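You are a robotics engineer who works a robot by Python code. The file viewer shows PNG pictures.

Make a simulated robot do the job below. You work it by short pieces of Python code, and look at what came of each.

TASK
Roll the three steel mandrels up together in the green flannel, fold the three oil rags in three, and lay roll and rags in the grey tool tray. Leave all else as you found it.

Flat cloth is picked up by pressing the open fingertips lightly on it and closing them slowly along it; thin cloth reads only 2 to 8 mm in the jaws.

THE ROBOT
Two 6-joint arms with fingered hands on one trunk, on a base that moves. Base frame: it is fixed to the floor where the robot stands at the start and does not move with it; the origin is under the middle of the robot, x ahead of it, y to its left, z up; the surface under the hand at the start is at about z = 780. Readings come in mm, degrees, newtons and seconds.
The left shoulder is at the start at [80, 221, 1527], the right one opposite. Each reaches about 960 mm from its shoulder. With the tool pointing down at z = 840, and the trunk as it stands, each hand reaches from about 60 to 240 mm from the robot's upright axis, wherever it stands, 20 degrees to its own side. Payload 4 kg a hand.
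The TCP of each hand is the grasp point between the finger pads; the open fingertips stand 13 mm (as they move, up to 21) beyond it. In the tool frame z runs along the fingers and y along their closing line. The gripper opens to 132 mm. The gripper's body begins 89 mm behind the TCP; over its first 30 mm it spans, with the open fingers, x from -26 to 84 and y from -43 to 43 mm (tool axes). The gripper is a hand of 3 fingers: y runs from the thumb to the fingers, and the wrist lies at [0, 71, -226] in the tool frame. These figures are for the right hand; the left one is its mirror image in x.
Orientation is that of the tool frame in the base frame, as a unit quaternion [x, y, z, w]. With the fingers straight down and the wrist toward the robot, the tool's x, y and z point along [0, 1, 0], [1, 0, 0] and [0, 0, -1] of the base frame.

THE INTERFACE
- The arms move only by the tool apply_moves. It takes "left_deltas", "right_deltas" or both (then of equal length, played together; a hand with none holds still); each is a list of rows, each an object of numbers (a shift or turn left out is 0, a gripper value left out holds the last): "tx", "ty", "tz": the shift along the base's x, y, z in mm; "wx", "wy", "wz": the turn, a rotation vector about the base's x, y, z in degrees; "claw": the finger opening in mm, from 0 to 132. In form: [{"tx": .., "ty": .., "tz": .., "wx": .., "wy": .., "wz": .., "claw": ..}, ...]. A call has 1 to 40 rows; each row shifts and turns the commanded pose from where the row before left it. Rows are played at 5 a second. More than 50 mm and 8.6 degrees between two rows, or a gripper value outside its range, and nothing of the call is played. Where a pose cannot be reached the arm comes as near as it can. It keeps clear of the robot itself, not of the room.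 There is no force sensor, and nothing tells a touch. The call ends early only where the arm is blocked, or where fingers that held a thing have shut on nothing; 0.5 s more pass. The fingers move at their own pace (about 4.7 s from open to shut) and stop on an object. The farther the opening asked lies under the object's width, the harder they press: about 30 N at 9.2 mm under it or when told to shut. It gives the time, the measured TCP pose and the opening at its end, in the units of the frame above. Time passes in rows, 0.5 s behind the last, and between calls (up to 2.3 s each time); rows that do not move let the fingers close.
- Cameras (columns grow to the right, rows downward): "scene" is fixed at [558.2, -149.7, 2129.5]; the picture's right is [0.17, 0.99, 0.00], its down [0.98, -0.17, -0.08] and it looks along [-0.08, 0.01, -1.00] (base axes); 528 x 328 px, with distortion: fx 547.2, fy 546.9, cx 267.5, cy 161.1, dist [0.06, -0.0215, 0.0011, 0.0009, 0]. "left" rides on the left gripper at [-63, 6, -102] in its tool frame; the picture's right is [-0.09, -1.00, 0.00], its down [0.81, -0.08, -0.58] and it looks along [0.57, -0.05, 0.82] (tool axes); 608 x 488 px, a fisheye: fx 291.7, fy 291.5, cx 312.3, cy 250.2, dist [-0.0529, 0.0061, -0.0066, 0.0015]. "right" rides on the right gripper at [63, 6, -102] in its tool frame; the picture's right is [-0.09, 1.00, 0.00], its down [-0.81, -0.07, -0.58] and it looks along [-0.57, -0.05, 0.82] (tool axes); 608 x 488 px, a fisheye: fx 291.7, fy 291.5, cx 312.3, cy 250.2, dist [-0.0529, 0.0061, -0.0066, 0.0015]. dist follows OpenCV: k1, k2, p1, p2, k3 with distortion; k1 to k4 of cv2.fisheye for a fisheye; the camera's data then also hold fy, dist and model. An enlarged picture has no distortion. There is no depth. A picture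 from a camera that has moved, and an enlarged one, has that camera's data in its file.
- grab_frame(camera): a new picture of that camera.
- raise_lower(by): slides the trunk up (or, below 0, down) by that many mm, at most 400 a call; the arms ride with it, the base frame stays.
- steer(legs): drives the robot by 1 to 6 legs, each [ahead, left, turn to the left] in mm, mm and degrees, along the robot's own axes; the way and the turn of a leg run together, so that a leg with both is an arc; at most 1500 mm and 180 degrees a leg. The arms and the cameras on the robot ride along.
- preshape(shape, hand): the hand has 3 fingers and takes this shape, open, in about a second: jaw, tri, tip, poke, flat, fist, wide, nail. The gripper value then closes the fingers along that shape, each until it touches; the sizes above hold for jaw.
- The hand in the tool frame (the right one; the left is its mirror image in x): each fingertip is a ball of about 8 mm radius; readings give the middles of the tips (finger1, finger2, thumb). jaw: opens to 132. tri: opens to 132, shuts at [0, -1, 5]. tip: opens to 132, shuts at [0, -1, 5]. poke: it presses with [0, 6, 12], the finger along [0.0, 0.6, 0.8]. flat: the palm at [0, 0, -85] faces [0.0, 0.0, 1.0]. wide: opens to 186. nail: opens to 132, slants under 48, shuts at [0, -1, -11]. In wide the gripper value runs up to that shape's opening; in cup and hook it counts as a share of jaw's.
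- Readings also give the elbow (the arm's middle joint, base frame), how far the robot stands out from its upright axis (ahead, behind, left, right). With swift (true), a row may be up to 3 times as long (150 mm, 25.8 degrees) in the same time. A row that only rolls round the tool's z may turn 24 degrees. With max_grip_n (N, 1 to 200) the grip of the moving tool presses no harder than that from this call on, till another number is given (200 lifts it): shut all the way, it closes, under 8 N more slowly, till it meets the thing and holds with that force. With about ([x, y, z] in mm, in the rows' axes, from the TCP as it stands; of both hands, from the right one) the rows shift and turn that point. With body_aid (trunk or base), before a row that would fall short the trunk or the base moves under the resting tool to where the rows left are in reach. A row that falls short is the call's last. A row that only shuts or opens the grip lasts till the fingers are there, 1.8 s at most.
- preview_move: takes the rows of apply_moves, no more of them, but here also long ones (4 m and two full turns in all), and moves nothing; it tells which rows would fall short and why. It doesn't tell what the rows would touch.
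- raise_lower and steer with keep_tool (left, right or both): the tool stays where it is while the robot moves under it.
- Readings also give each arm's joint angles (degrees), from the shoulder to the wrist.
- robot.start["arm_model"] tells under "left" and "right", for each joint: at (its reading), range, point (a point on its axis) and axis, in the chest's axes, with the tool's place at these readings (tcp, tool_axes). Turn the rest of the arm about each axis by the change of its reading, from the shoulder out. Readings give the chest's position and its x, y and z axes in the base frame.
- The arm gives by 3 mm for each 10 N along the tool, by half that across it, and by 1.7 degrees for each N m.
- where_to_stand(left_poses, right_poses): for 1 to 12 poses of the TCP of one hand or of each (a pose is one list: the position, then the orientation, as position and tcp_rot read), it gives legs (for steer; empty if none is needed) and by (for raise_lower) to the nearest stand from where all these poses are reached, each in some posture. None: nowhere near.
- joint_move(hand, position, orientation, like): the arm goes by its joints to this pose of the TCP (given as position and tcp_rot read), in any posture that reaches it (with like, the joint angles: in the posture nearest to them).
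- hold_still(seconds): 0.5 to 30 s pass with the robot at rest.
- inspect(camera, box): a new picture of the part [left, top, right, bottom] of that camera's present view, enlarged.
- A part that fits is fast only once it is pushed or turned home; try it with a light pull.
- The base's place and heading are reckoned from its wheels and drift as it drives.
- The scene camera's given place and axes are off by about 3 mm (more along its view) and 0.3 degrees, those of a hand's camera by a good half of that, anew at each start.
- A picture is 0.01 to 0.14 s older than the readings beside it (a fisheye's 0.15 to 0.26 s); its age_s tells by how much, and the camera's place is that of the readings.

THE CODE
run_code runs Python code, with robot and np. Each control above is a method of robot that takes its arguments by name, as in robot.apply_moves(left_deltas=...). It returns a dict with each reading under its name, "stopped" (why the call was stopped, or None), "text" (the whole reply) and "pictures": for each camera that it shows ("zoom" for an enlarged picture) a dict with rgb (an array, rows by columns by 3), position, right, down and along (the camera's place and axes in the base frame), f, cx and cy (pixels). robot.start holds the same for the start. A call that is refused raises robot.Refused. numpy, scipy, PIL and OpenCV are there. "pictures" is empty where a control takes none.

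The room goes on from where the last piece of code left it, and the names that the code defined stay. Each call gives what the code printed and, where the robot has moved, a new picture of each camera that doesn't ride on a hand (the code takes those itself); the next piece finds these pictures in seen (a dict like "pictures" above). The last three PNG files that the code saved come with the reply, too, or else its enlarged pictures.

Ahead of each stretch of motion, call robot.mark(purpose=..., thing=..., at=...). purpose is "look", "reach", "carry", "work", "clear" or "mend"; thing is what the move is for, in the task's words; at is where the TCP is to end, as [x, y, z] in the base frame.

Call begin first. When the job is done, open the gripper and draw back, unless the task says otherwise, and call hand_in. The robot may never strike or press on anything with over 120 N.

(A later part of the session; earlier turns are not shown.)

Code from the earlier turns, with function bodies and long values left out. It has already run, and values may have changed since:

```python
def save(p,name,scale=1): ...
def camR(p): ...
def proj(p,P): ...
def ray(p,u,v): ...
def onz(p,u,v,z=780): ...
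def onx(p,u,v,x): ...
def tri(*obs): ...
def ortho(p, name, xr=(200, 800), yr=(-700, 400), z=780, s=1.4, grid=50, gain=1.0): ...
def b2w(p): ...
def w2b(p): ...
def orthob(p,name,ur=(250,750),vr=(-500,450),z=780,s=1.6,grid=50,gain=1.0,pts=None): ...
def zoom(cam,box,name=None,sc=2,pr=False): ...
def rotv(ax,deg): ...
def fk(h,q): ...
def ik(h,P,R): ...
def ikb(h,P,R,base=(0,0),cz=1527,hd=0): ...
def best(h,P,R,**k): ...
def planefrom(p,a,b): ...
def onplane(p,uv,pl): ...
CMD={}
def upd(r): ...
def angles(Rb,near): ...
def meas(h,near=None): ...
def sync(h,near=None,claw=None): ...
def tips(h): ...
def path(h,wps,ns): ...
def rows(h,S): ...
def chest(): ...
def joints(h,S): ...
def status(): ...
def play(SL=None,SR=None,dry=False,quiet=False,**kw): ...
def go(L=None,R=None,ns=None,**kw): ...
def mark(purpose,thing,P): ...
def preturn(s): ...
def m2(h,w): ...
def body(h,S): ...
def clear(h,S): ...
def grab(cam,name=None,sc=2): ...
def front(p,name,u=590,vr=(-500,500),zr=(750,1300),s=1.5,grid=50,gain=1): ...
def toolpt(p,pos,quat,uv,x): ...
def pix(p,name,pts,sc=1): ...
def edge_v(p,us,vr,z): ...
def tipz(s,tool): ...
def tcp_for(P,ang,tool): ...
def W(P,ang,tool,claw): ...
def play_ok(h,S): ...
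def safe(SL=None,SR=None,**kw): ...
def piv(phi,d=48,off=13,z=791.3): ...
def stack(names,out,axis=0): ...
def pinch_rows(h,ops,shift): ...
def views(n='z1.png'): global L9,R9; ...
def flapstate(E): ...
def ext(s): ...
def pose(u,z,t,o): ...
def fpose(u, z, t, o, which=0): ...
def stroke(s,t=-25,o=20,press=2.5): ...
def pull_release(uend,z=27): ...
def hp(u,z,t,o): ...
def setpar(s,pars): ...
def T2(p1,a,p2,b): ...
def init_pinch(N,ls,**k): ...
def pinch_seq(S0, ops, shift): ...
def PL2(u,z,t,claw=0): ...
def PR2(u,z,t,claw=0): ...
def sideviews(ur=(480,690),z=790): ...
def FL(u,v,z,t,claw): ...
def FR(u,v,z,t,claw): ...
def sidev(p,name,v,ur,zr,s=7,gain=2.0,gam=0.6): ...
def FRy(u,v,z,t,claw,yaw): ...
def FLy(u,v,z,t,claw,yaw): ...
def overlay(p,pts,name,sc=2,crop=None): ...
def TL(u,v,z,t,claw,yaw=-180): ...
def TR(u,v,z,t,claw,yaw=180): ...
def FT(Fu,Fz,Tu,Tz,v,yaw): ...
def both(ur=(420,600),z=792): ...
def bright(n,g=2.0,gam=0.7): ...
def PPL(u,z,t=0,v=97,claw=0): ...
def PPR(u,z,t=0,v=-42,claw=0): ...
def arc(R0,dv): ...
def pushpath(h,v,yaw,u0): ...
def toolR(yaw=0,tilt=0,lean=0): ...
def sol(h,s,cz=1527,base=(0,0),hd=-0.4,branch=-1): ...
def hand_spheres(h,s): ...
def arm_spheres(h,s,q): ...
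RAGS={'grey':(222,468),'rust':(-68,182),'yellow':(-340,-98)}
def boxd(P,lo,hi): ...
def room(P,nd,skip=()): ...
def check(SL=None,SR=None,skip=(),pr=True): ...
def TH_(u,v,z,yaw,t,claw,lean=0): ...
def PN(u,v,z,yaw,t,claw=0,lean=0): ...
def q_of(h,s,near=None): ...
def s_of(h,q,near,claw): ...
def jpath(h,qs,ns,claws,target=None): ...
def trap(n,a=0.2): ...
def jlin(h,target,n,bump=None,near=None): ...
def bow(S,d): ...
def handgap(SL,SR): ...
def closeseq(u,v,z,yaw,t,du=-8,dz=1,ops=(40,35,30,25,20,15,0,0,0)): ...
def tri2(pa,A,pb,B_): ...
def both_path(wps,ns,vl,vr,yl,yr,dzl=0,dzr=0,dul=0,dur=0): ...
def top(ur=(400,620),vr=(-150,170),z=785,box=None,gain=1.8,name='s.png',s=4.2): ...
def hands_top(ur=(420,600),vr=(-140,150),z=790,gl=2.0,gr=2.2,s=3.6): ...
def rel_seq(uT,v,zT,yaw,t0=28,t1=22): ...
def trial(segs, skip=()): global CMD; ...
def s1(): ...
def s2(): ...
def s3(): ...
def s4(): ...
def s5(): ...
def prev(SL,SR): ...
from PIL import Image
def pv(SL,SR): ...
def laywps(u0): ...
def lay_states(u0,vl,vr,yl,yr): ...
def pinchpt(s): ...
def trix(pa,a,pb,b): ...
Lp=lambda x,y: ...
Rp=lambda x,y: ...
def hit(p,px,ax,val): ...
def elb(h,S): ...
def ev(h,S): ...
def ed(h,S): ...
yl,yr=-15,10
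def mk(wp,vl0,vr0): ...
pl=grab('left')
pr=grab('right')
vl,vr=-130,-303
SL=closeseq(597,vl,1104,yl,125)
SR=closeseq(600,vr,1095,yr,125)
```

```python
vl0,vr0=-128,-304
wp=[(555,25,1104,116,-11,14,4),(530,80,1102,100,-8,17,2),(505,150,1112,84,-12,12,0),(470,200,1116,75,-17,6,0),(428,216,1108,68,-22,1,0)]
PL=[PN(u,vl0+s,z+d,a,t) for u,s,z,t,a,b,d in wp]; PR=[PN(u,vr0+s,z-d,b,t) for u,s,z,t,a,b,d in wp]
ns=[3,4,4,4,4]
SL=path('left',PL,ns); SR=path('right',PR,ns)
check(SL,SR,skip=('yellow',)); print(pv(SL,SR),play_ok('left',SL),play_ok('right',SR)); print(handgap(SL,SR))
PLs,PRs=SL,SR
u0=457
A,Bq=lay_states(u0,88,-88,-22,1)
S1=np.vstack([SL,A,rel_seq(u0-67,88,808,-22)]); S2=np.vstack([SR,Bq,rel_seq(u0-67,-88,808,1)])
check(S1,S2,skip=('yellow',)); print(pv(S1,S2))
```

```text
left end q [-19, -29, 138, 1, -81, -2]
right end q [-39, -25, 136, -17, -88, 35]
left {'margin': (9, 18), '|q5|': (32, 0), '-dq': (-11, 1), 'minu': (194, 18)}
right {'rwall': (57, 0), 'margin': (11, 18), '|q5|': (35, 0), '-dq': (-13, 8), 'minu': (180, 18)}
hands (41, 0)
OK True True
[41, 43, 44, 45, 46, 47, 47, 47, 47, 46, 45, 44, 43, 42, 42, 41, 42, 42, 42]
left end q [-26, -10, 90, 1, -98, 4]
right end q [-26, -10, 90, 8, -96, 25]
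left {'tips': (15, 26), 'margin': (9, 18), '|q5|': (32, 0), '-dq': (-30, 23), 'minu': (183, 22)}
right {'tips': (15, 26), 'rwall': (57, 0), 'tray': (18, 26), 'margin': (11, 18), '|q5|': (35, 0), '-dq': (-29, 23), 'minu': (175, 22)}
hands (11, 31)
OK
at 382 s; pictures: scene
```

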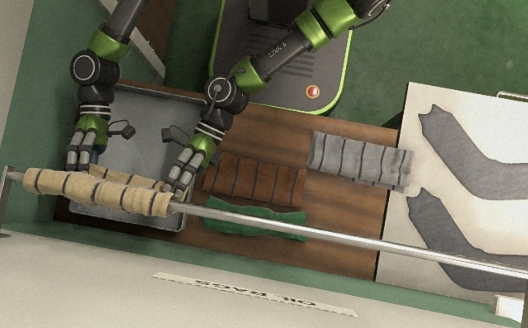

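```python
mark('carry','yellow oil rag',PLs[-1])
r=safe(PLs,PRs)
pl=grab('left'); pr=grab('right')
Image.fromarray(np.clip(np.hstack([pl['rgb'],pr['rgb']])*1.3,0,255).astype('uint8')).save('h.png')
Zs=top((320,680),(-220,260),z=782,gain=1.3,s=2.0)
```

```text
left cmd [425.2, 89.1, 1108.7, -22.0, 68.0, 0.0, 0.0] 
    meas [426.8, 89.1, 1106.8, -21.9, 68.1, -0.0, 4.3] q [-19.6, -28.9, 0.0, 138.0, 1.2, -81.0, -2.2] 
    tips [[427.8, 76.0, 1111.3], [437.0, 98.0, 1110.9], [426.0, 89.3, 1103.5]]
right cmd [425.0, -88.1, 1108.7, 1.0, 68.0, 0.0, 0.0] 
    meas [424.9, -87.8, 1106.5, 1.0, 67.9, -0.2, 6.5] q [-38.9, -25.1, 0.0, 135.9, -16.8, -88.2, 35.0] 
    tips [[429.9, -74.9, 1111.2], [429.7, -99.9, 1110.2], [422.6, -88.4, 1104.2]]
t 387.6 chest [0.7, -0.2, 1527.2] base [-2.6, -0.8, -20.8] stopped None
at 389 s; pictures: scene, h.png, s.png
```

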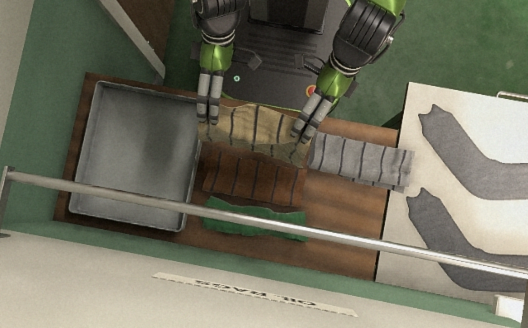

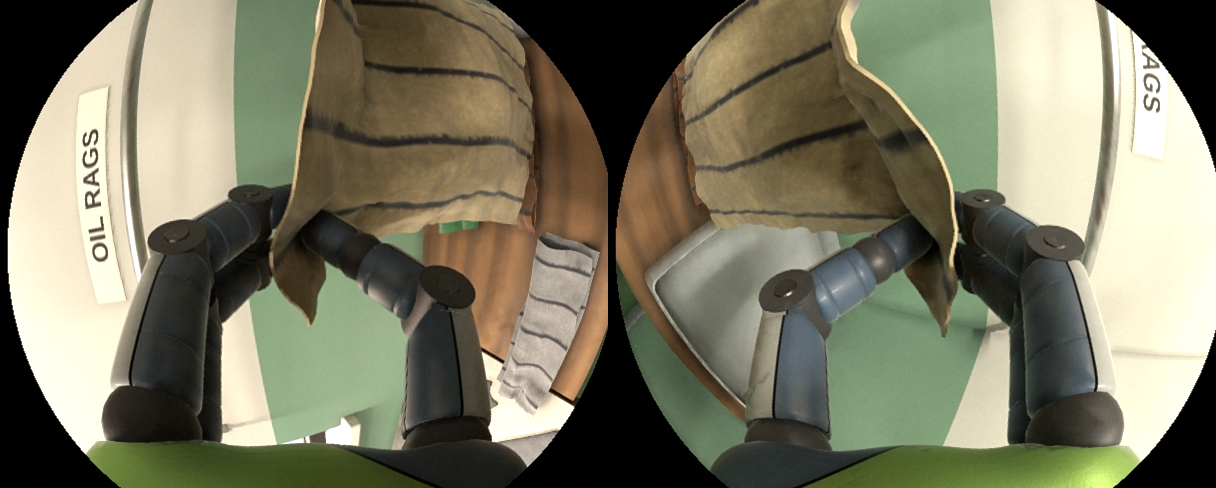

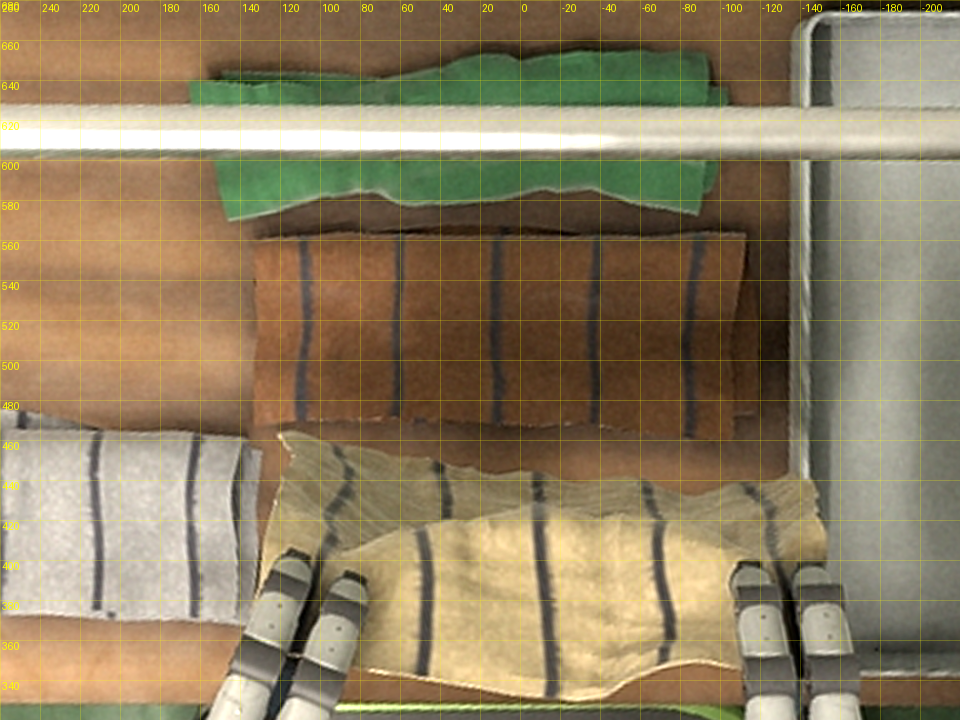

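```python
pl=grab('left'); pr=grab('right')
front(pl,'fl.png',u=445,vr=(-150,150),zr=(800,920),s=4.5,grid=10,gain=1.8)
front(pr,'fr.png',u=445,vr=(-150,150),zr=(800,920),s=4.5,grid=10,gain=1.8)
Zs=top((400,520),(-160,160),z=845,gain=1.5,s=4.2)
stack(['fl.png','fr.png'],'f.png',0)
print(np.round(w2b(pl['position'])),np.round(w2b(pr['position'])))
```

```text
[ 317.   66. 1150.] [ 331.  -26. 1150.]
at 389 s; pictures: fr.png, s.png, f.png
```

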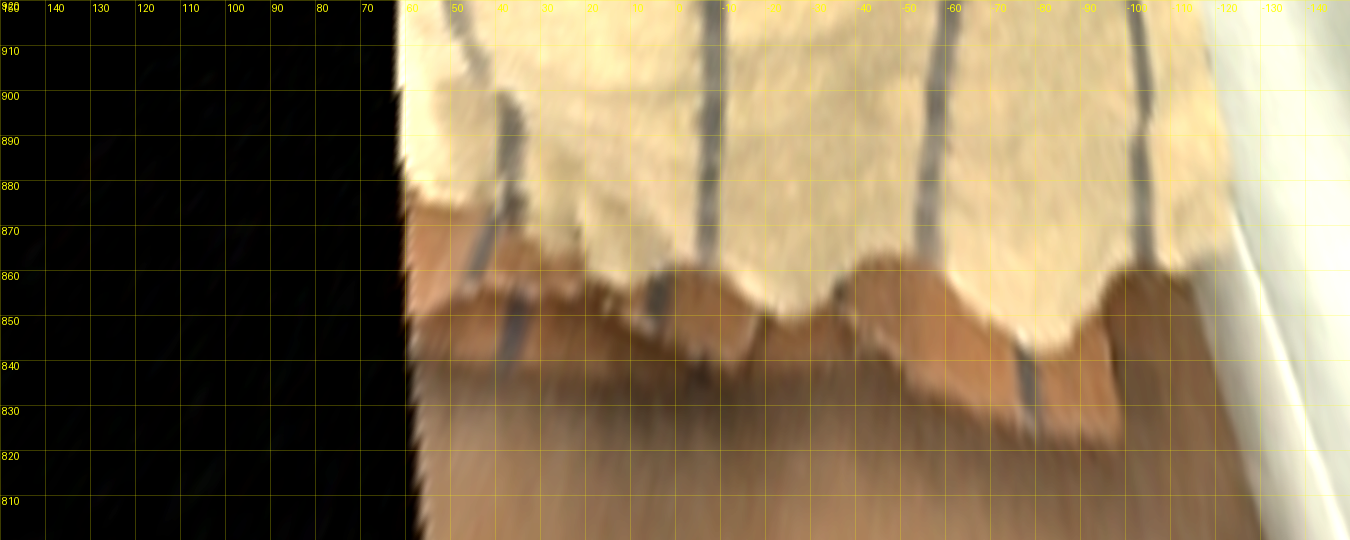

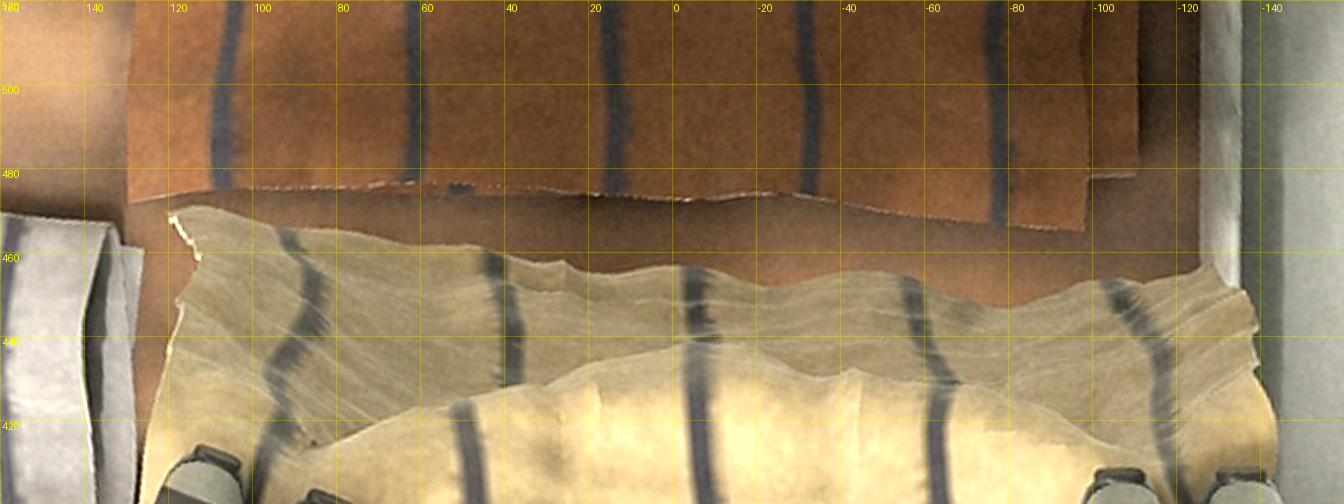

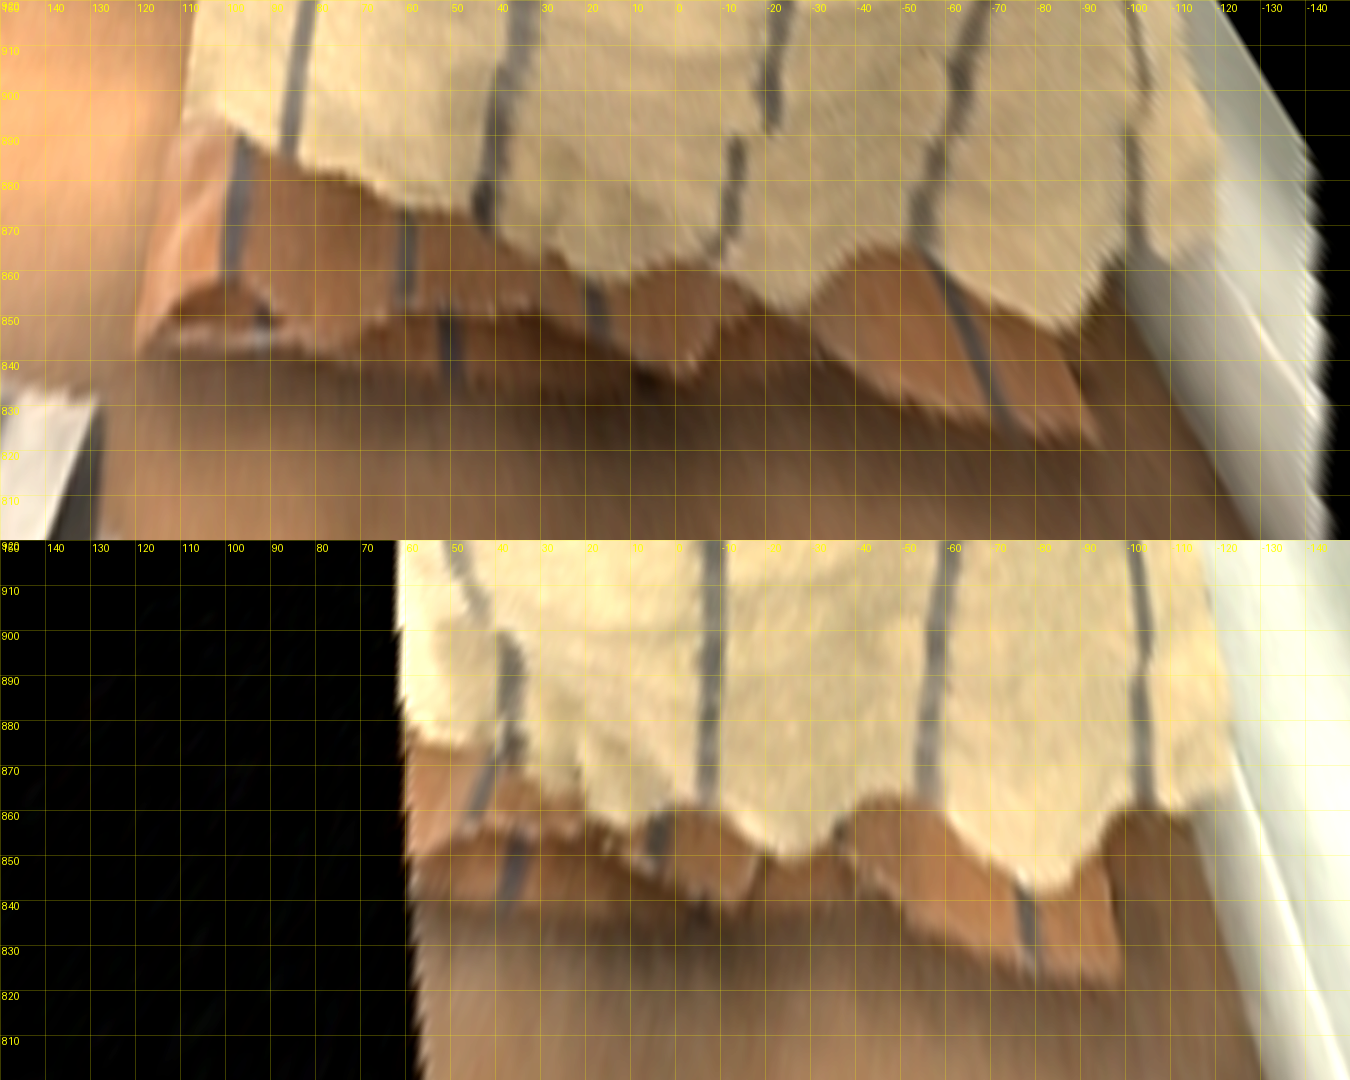

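```python
del RAGS['yellow']
u0=456; vl,vr=94,-82; yl,yr=-22,1
SL,SR=both_path([(434,1064,58),(434,1045,54),(u0-36,1032,52),(u0-62,1012,50),(u0-108,970,45)],[4,2,2,2,4],vl,vr,yl,yr,dul=[-3,-4,-3,-2,0],dur=[3,4,3,2,0])
check(SL,SR); assert pv(SL,SR)=='OK'
mark('work','fold yellow oil rag in three',SL[-1])
r=safe(SL,SR)
pl=grab('left'); pr=grab('right')
orthob(pl,'ol.png',ur=(320,500),vr=(-100,150),z=790,s=3.0,grid=20,gain=1.5)
orthob(pr,'or.png',ur=(320,500),vr=(-150,100),z=790,s=3.0,grid=20,gain=1.7)
stack(['ol.png','or.png'],'o.png',1)
Image.fromarray(np.clip(np.hstack([pl['rgb'],pr['rgb']])*1.4,0,255).astype('uint8')).save('h.png')
Zs=top((320,520),(-160,170),z=784,gain=1.4,s=3.4)
```

```text
left end q [-27, -31, 126, 0, -91, 5]
right end q [-41, -27, 124, -3, -93, 40]
left {'margin': (9, 0), '-dq': (-3, 2), 'minu': (182, 13)}
right {'margin': (12, 0), '-dq': (-2, 2), 'minu': (174, 13)}
hands (32, 13)
left cmd [345.7, 94.9, 971.8, -22.0, 45.0, 0.0, 0.0] 
    meas [346.5, 94.6, 969.7, -22.0, 45.1, 0.0, 4.3] q [-27.5, -30.8, 0.0, 126.0, -0.6, -90.2, 5.6] 
    tips [[348.6, 81.0, 971.6], [357.7, 103.1, 971.1], [344.5, 95.3, 966.9]]
right cmd [345.5, -82.0, 971.8, 1.0, 45.0, 0.0, 0.0] 
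    meas [345.6, -81.9, 969.6, 1.0, 45.3, -0.2, 4.3] q [-41.7, -27.0, 0.0, 123.8, -3.6, -93.0, 40.3] 
    tips [[353.4, -69.8, 971.4], [352.7, -93.6, 970.8], [343.7, -81.7, 968.2]]
t 392.5 chest [0.6, -0.1, 1527.2] base [-2.6, -0.8, -20.8] stopped None
at 393 s; pictures: scene, o.png, h.png, s.png
```

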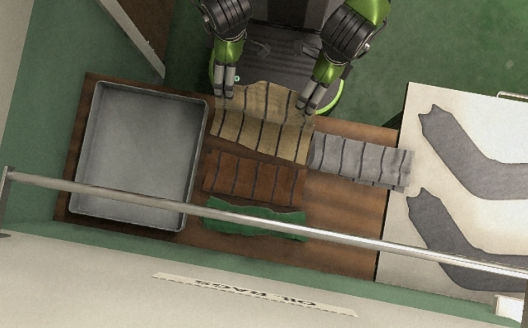

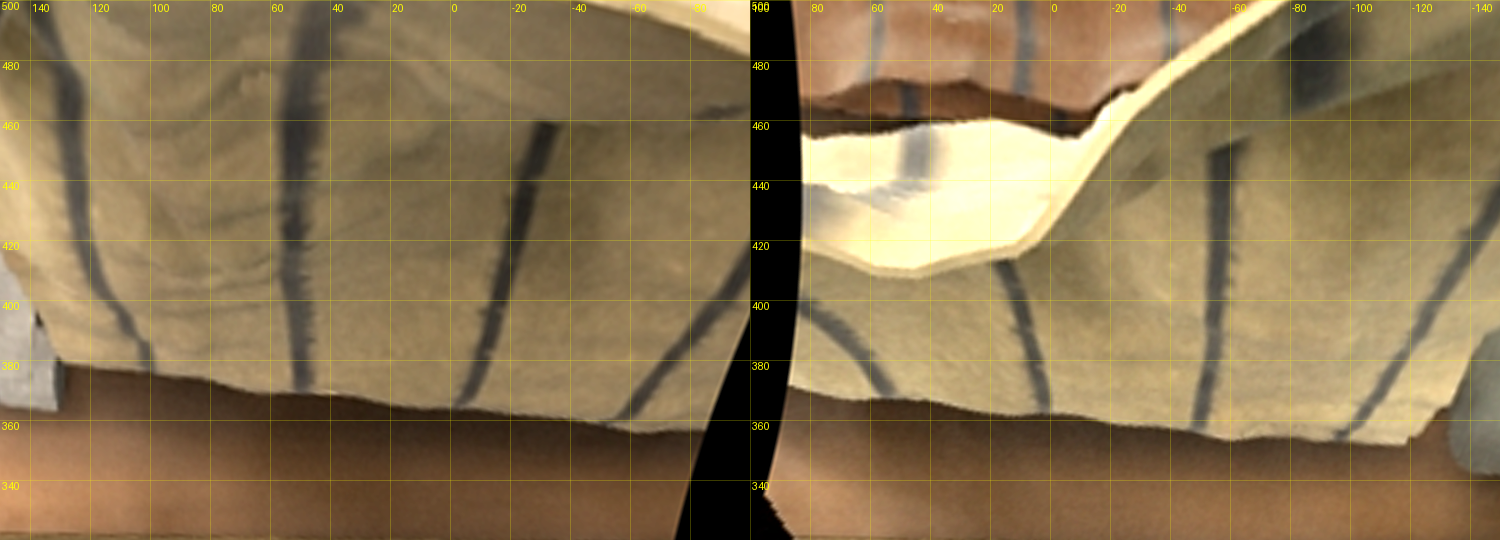

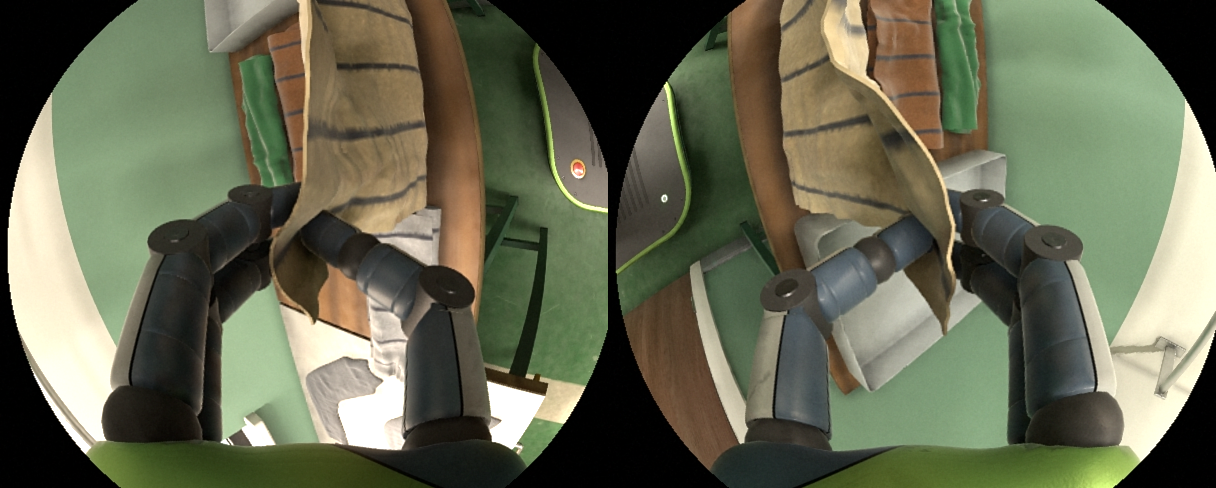

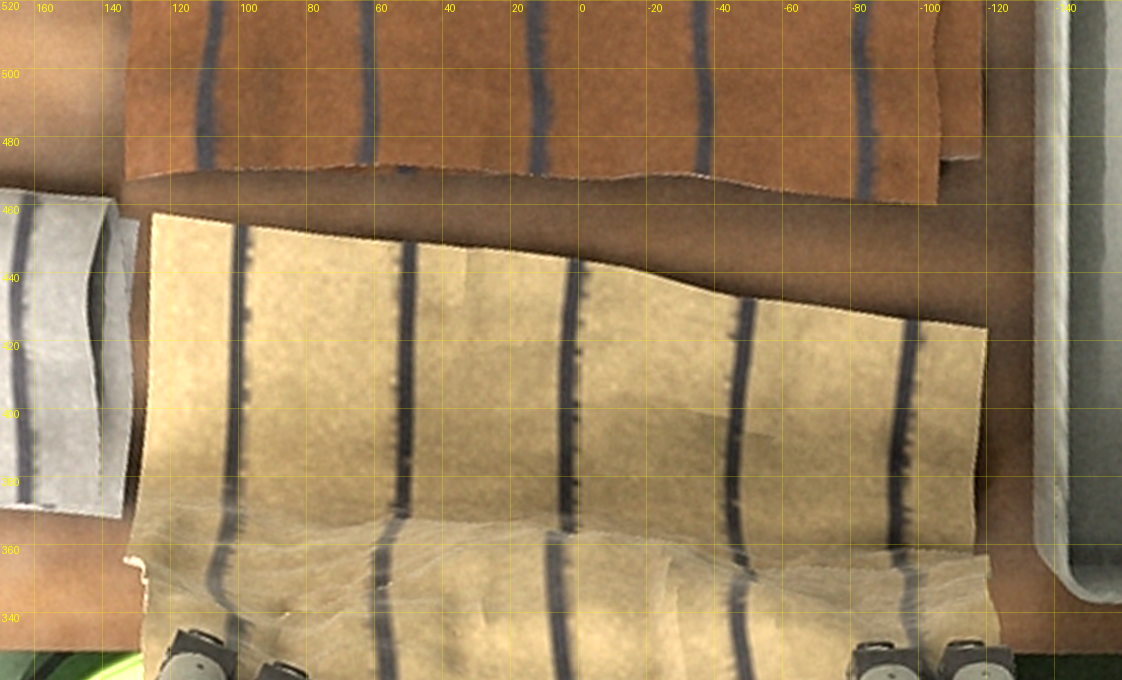

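```python
SL,SR=both_path([(0,955,43),(0,879,34)],[3,8],vl,vr,yl,yr,dul=[351,451],dur=[327,428])
check(SL,SR); assert pv(SL,SR)=='OK'
mark('work','fold yellow oil rag in three',SL[-1])
r=safe(SL,SR)
pl=grab('left'); pr=grab('right')
orthob(pl,'ol.png',ur=(300,500),vr=(-50,150),z=788,s=3.6,grid=20,gain=1.5)
orthob(pr,'or.png',ur=(300,500),vr=(-150,50),z=788,s=3.6,grid=20,gain=1.7)
stack(['ol.png','or.png'],'o.png',1)
Image.fromarray(np.clip(np.hstack([pl['rgb'],pr['rgb']])*1.4,0,255).astype('uint8')).save('h.png')
Zs=top((300,500),(-160,170),z=784,gain=1.4,s=3.4)
```

```text
left end q [-18, -8, 98, 0, -95, -4]
right end q [-26, -10, 99, 3, -94, 25]
left {'margin': (20, 10), '-dq': (-5, 7), 'minu': (184, 0)}
right {'tray': (43, 10), 'margin': (21, 10), '-dq': (-4, 7), 'minu': (160, 2)}
hands (23, 10)
left cmd [449.1, 94.8, 881.2, -22.0, 34.0, 0.0, 0.0] 
    meas [450.6, 94.4, 879.3, -22.1, 34.3, 0.0, 4.1] q [-18.2, -8.8, 0.0, 97.7, -0.4, -94.5, -3.8] 
    tips [[452.9, 80.7, 879.8], [461.9, 102.8, 879.4], [448.0, 95.4, 876.9]]
right cmd [425.9, -82.0, 881.2, 1.0, 34.0, 0.0, 0.0] 
    meas [425.9, -81.8, 879.0, 1.1, 33.9, 0.2, 4.3] q [-26.4, -10.6, 0.0, 99.4, 2.7, -94.1, 25.3] 
    tips [[433.9, -69.7, 879.2], [433.2, -93.5, 878.7], [423.8, -81.6, 878.0]]
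t 395.1 chest [2.1, -0.7, 1527.2] base [-2.6, -0.8, -20.8] stopped None
at 395 s; pictures: scene, o.png, h.png, s.png
```

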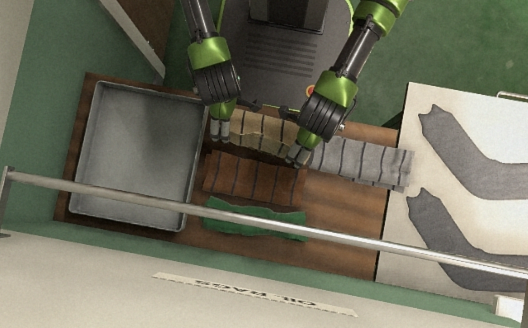

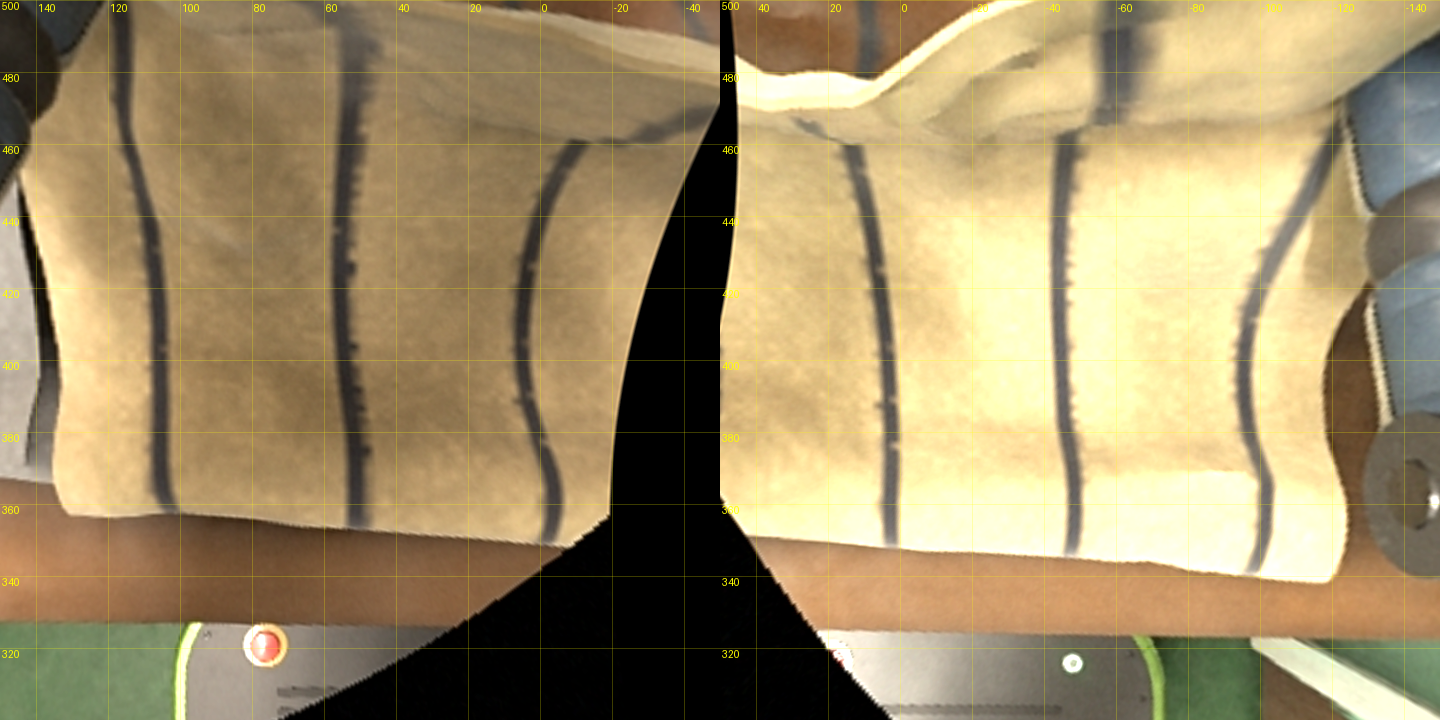

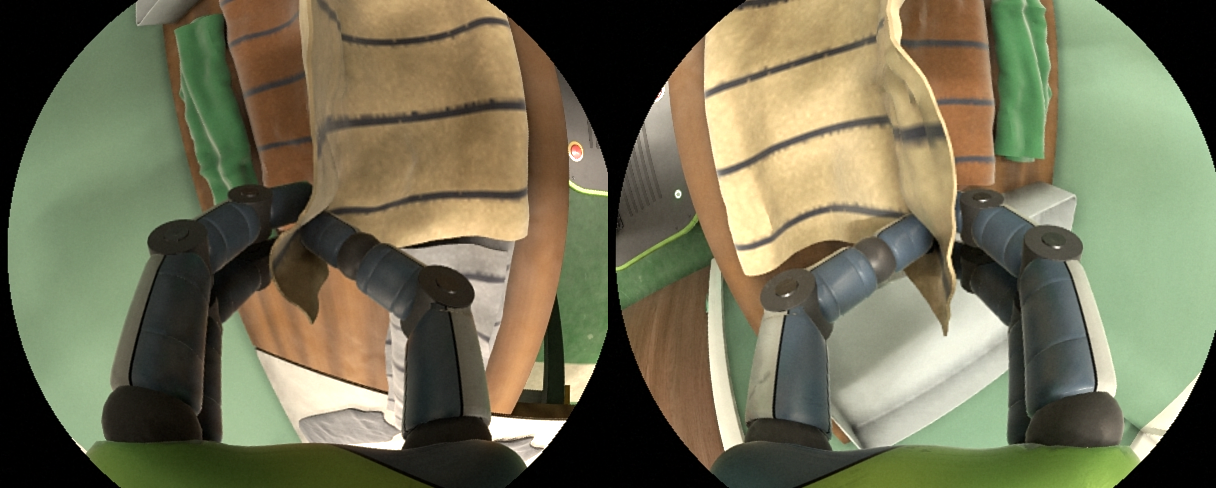

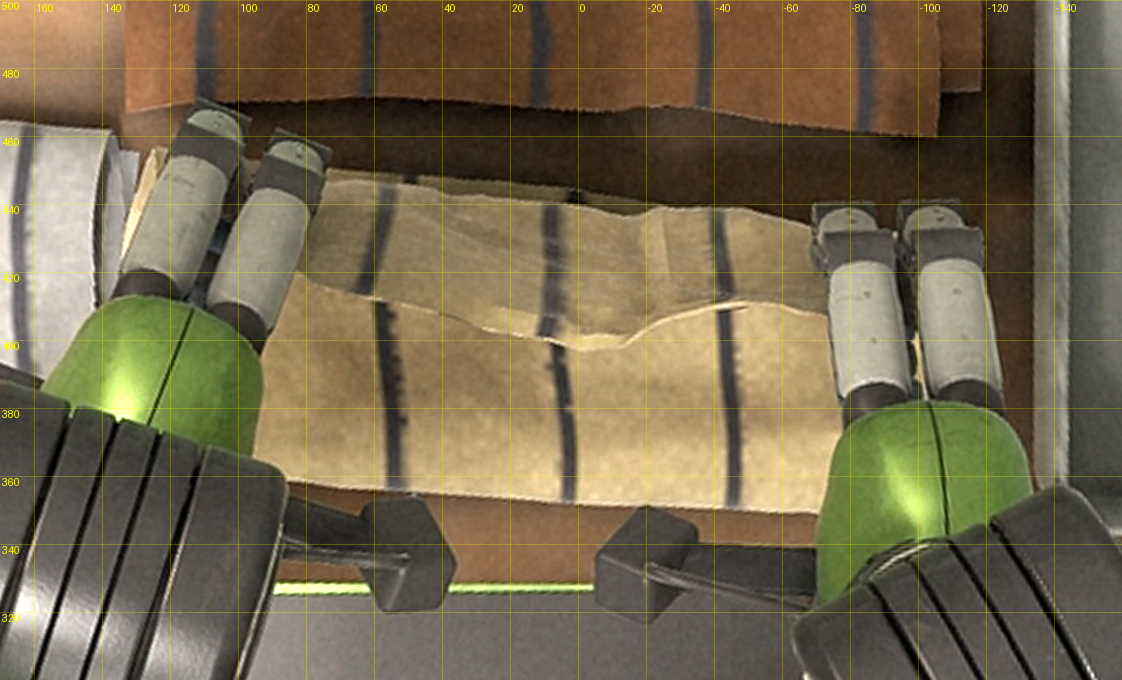

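```python
uL,uR=452,436; vl2,vr2=vl-5,vr-4
SL,SR=both_path([(-8,861,33),(-42,826,30),(-60,810,28)],[2,4,3],[vl-2,vl2,vl2],[vr-2,vr2,vr2],yl,yr,dul=uL,dur=uR)
SL=np.vstack([SL,rel_seq(uL-67,vl2,808,yl)]); SR=np.vstack([SR,rel_seq(uR-67,vr2,808,yr)])
o=check(SL,SR); assert pv(SL,SR)=='OK' and o['hands'][0]>3 and o['right tray'][0]>8
mark('work','fold yellow oil rag in three',SL[-1])
r=safe(SL,SR)
pl=grab('left'); pr=grab('right')
Image.fromarray(np.clip(np.hstack([pl['rgb'],pr['rgb']])*1.4,0,255).astype('uint8')).save('h.png')
Zs=top((300,680),(-160,200),z=788,gain=1.4,s=2.8)
```

```text
left end q [-26, -11, 91, 1, -98, 4]
right end q [-28, -13, 93, 8, -96, 27]
left {'tips': (15, 8), 'margin': (17, 13), '-dq': (-2, 9), 'minu': (279, 13)}
right {'tips': (15, 8), 'tray': (20, 8), 'margin': (19, 13), '-dq': (-2, 9), 'minu': (261, 13)}
hands (6, 13)
left cmd [362.5, 81.9, 820.0, -22.0, 22.0, 0.0, 27.0] 
    meas [363.8, 82.0, 818.0, -21.9, 21.9, 0.0, 27.8] q [-26.4, -10.9, 0.0, 90.7, 1.4, -97.9, 4.5] 
    tips [[379.4, 63.0, 821.6], [387.4, 84.8, 821.4], [345.1, 88.7, 805.3]]
right cmd [347.9, -85.7, 820.0, 1.0, 22.0, 0.0, 27.0] 
    meas [348.2, -85.8, 817.1, 1.1, 21.9, 0.2, 27.0] q [-28.5, -12.8, 0.0, 92.3, 8.3, -95.5, 26.9] 
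    tips [[370.2, -73.8, 820.2], [370.5, -97.6, 820.5], [328.3, -86.1, 804.3]]
t 398.8 chest [1.6, -0.6, 1527.2] base [-2.6, -0.8, -20.8] stopped None
at 399 s; pictures: scene, h.png, s.png
```

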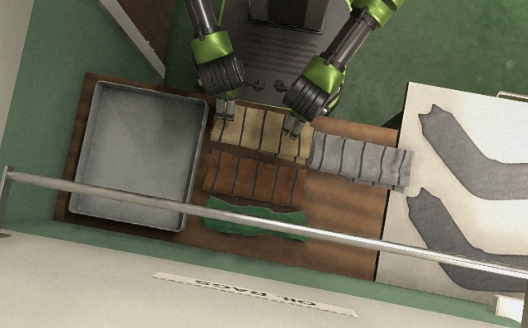

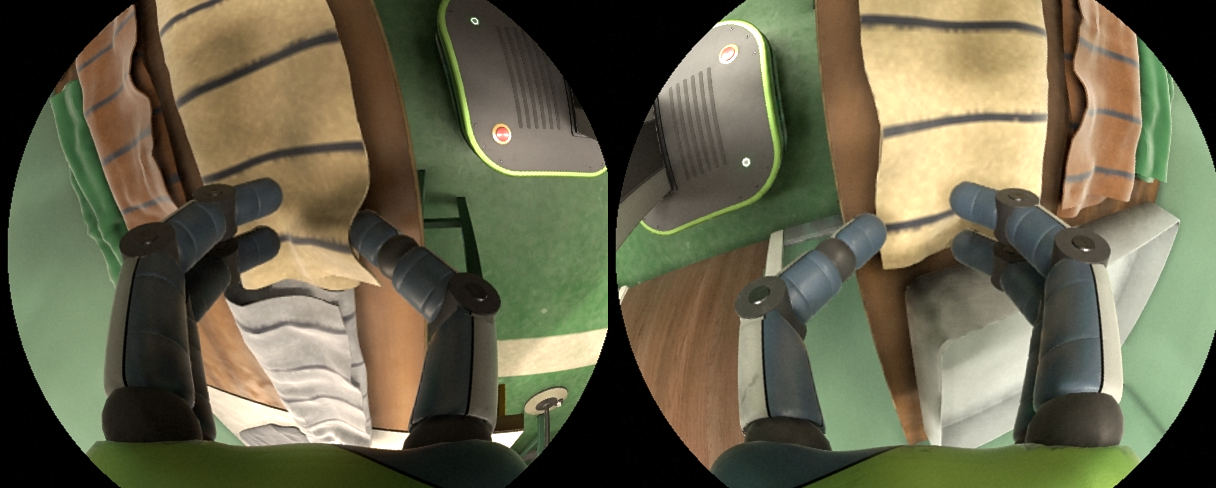

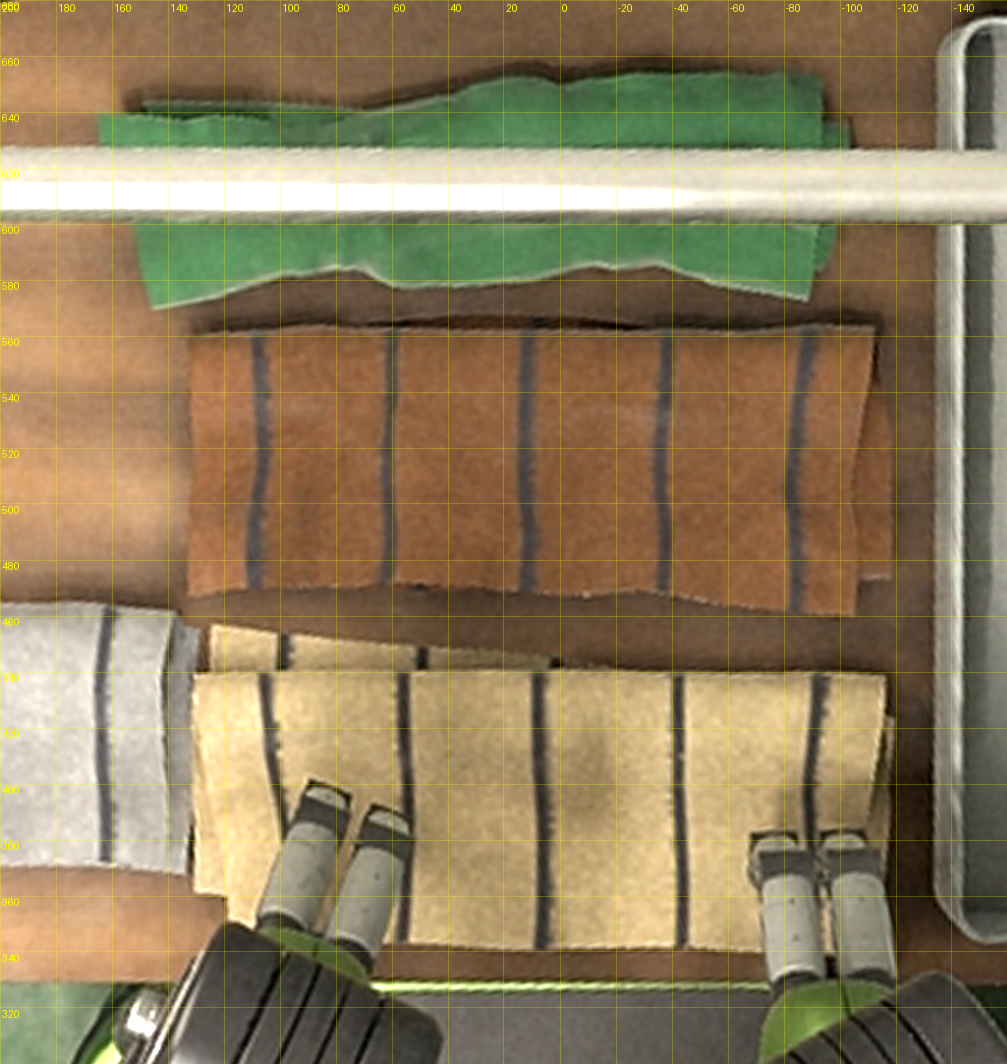

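```python
import os; print(sorted(os.listdir('.'))[:80])
top((330,700),(-430,-100),z=843,gain=1.5,s=2.6,name='t1.png'); top((330,700),(-430,-100),z=783,gain=1.5,s=2.6,name='t2.png')
stack(['t1.png','t2.png'],'t.png',1)
```

```text
['.link', '.mark', '.new', '.shown', '__pycache__', 'a.png', 'ab.png', 'b.png', 'f.png', 'fl.png', 'fr.png', 'h.png', 'l.png', 'left.png', 'lr.png', 'now.json', 'o.png', 'o1.png', 'o2.png', 'o3.png', 'ol.png', 'or.png', 'pics', 'printed.txt', 'r.png', 'r1.png', 'r2.png', 'right.png', 'rr.png', 's.png', 'sc.png', 'scene.png', 'sim2d.py', 'z1.png', 'z2.png', 'z3.png', 'z4.png', 'z5.png', 'zy.png', 'zz.png']
at 399 s; pictures: t1.png, t2.png, t.png
```

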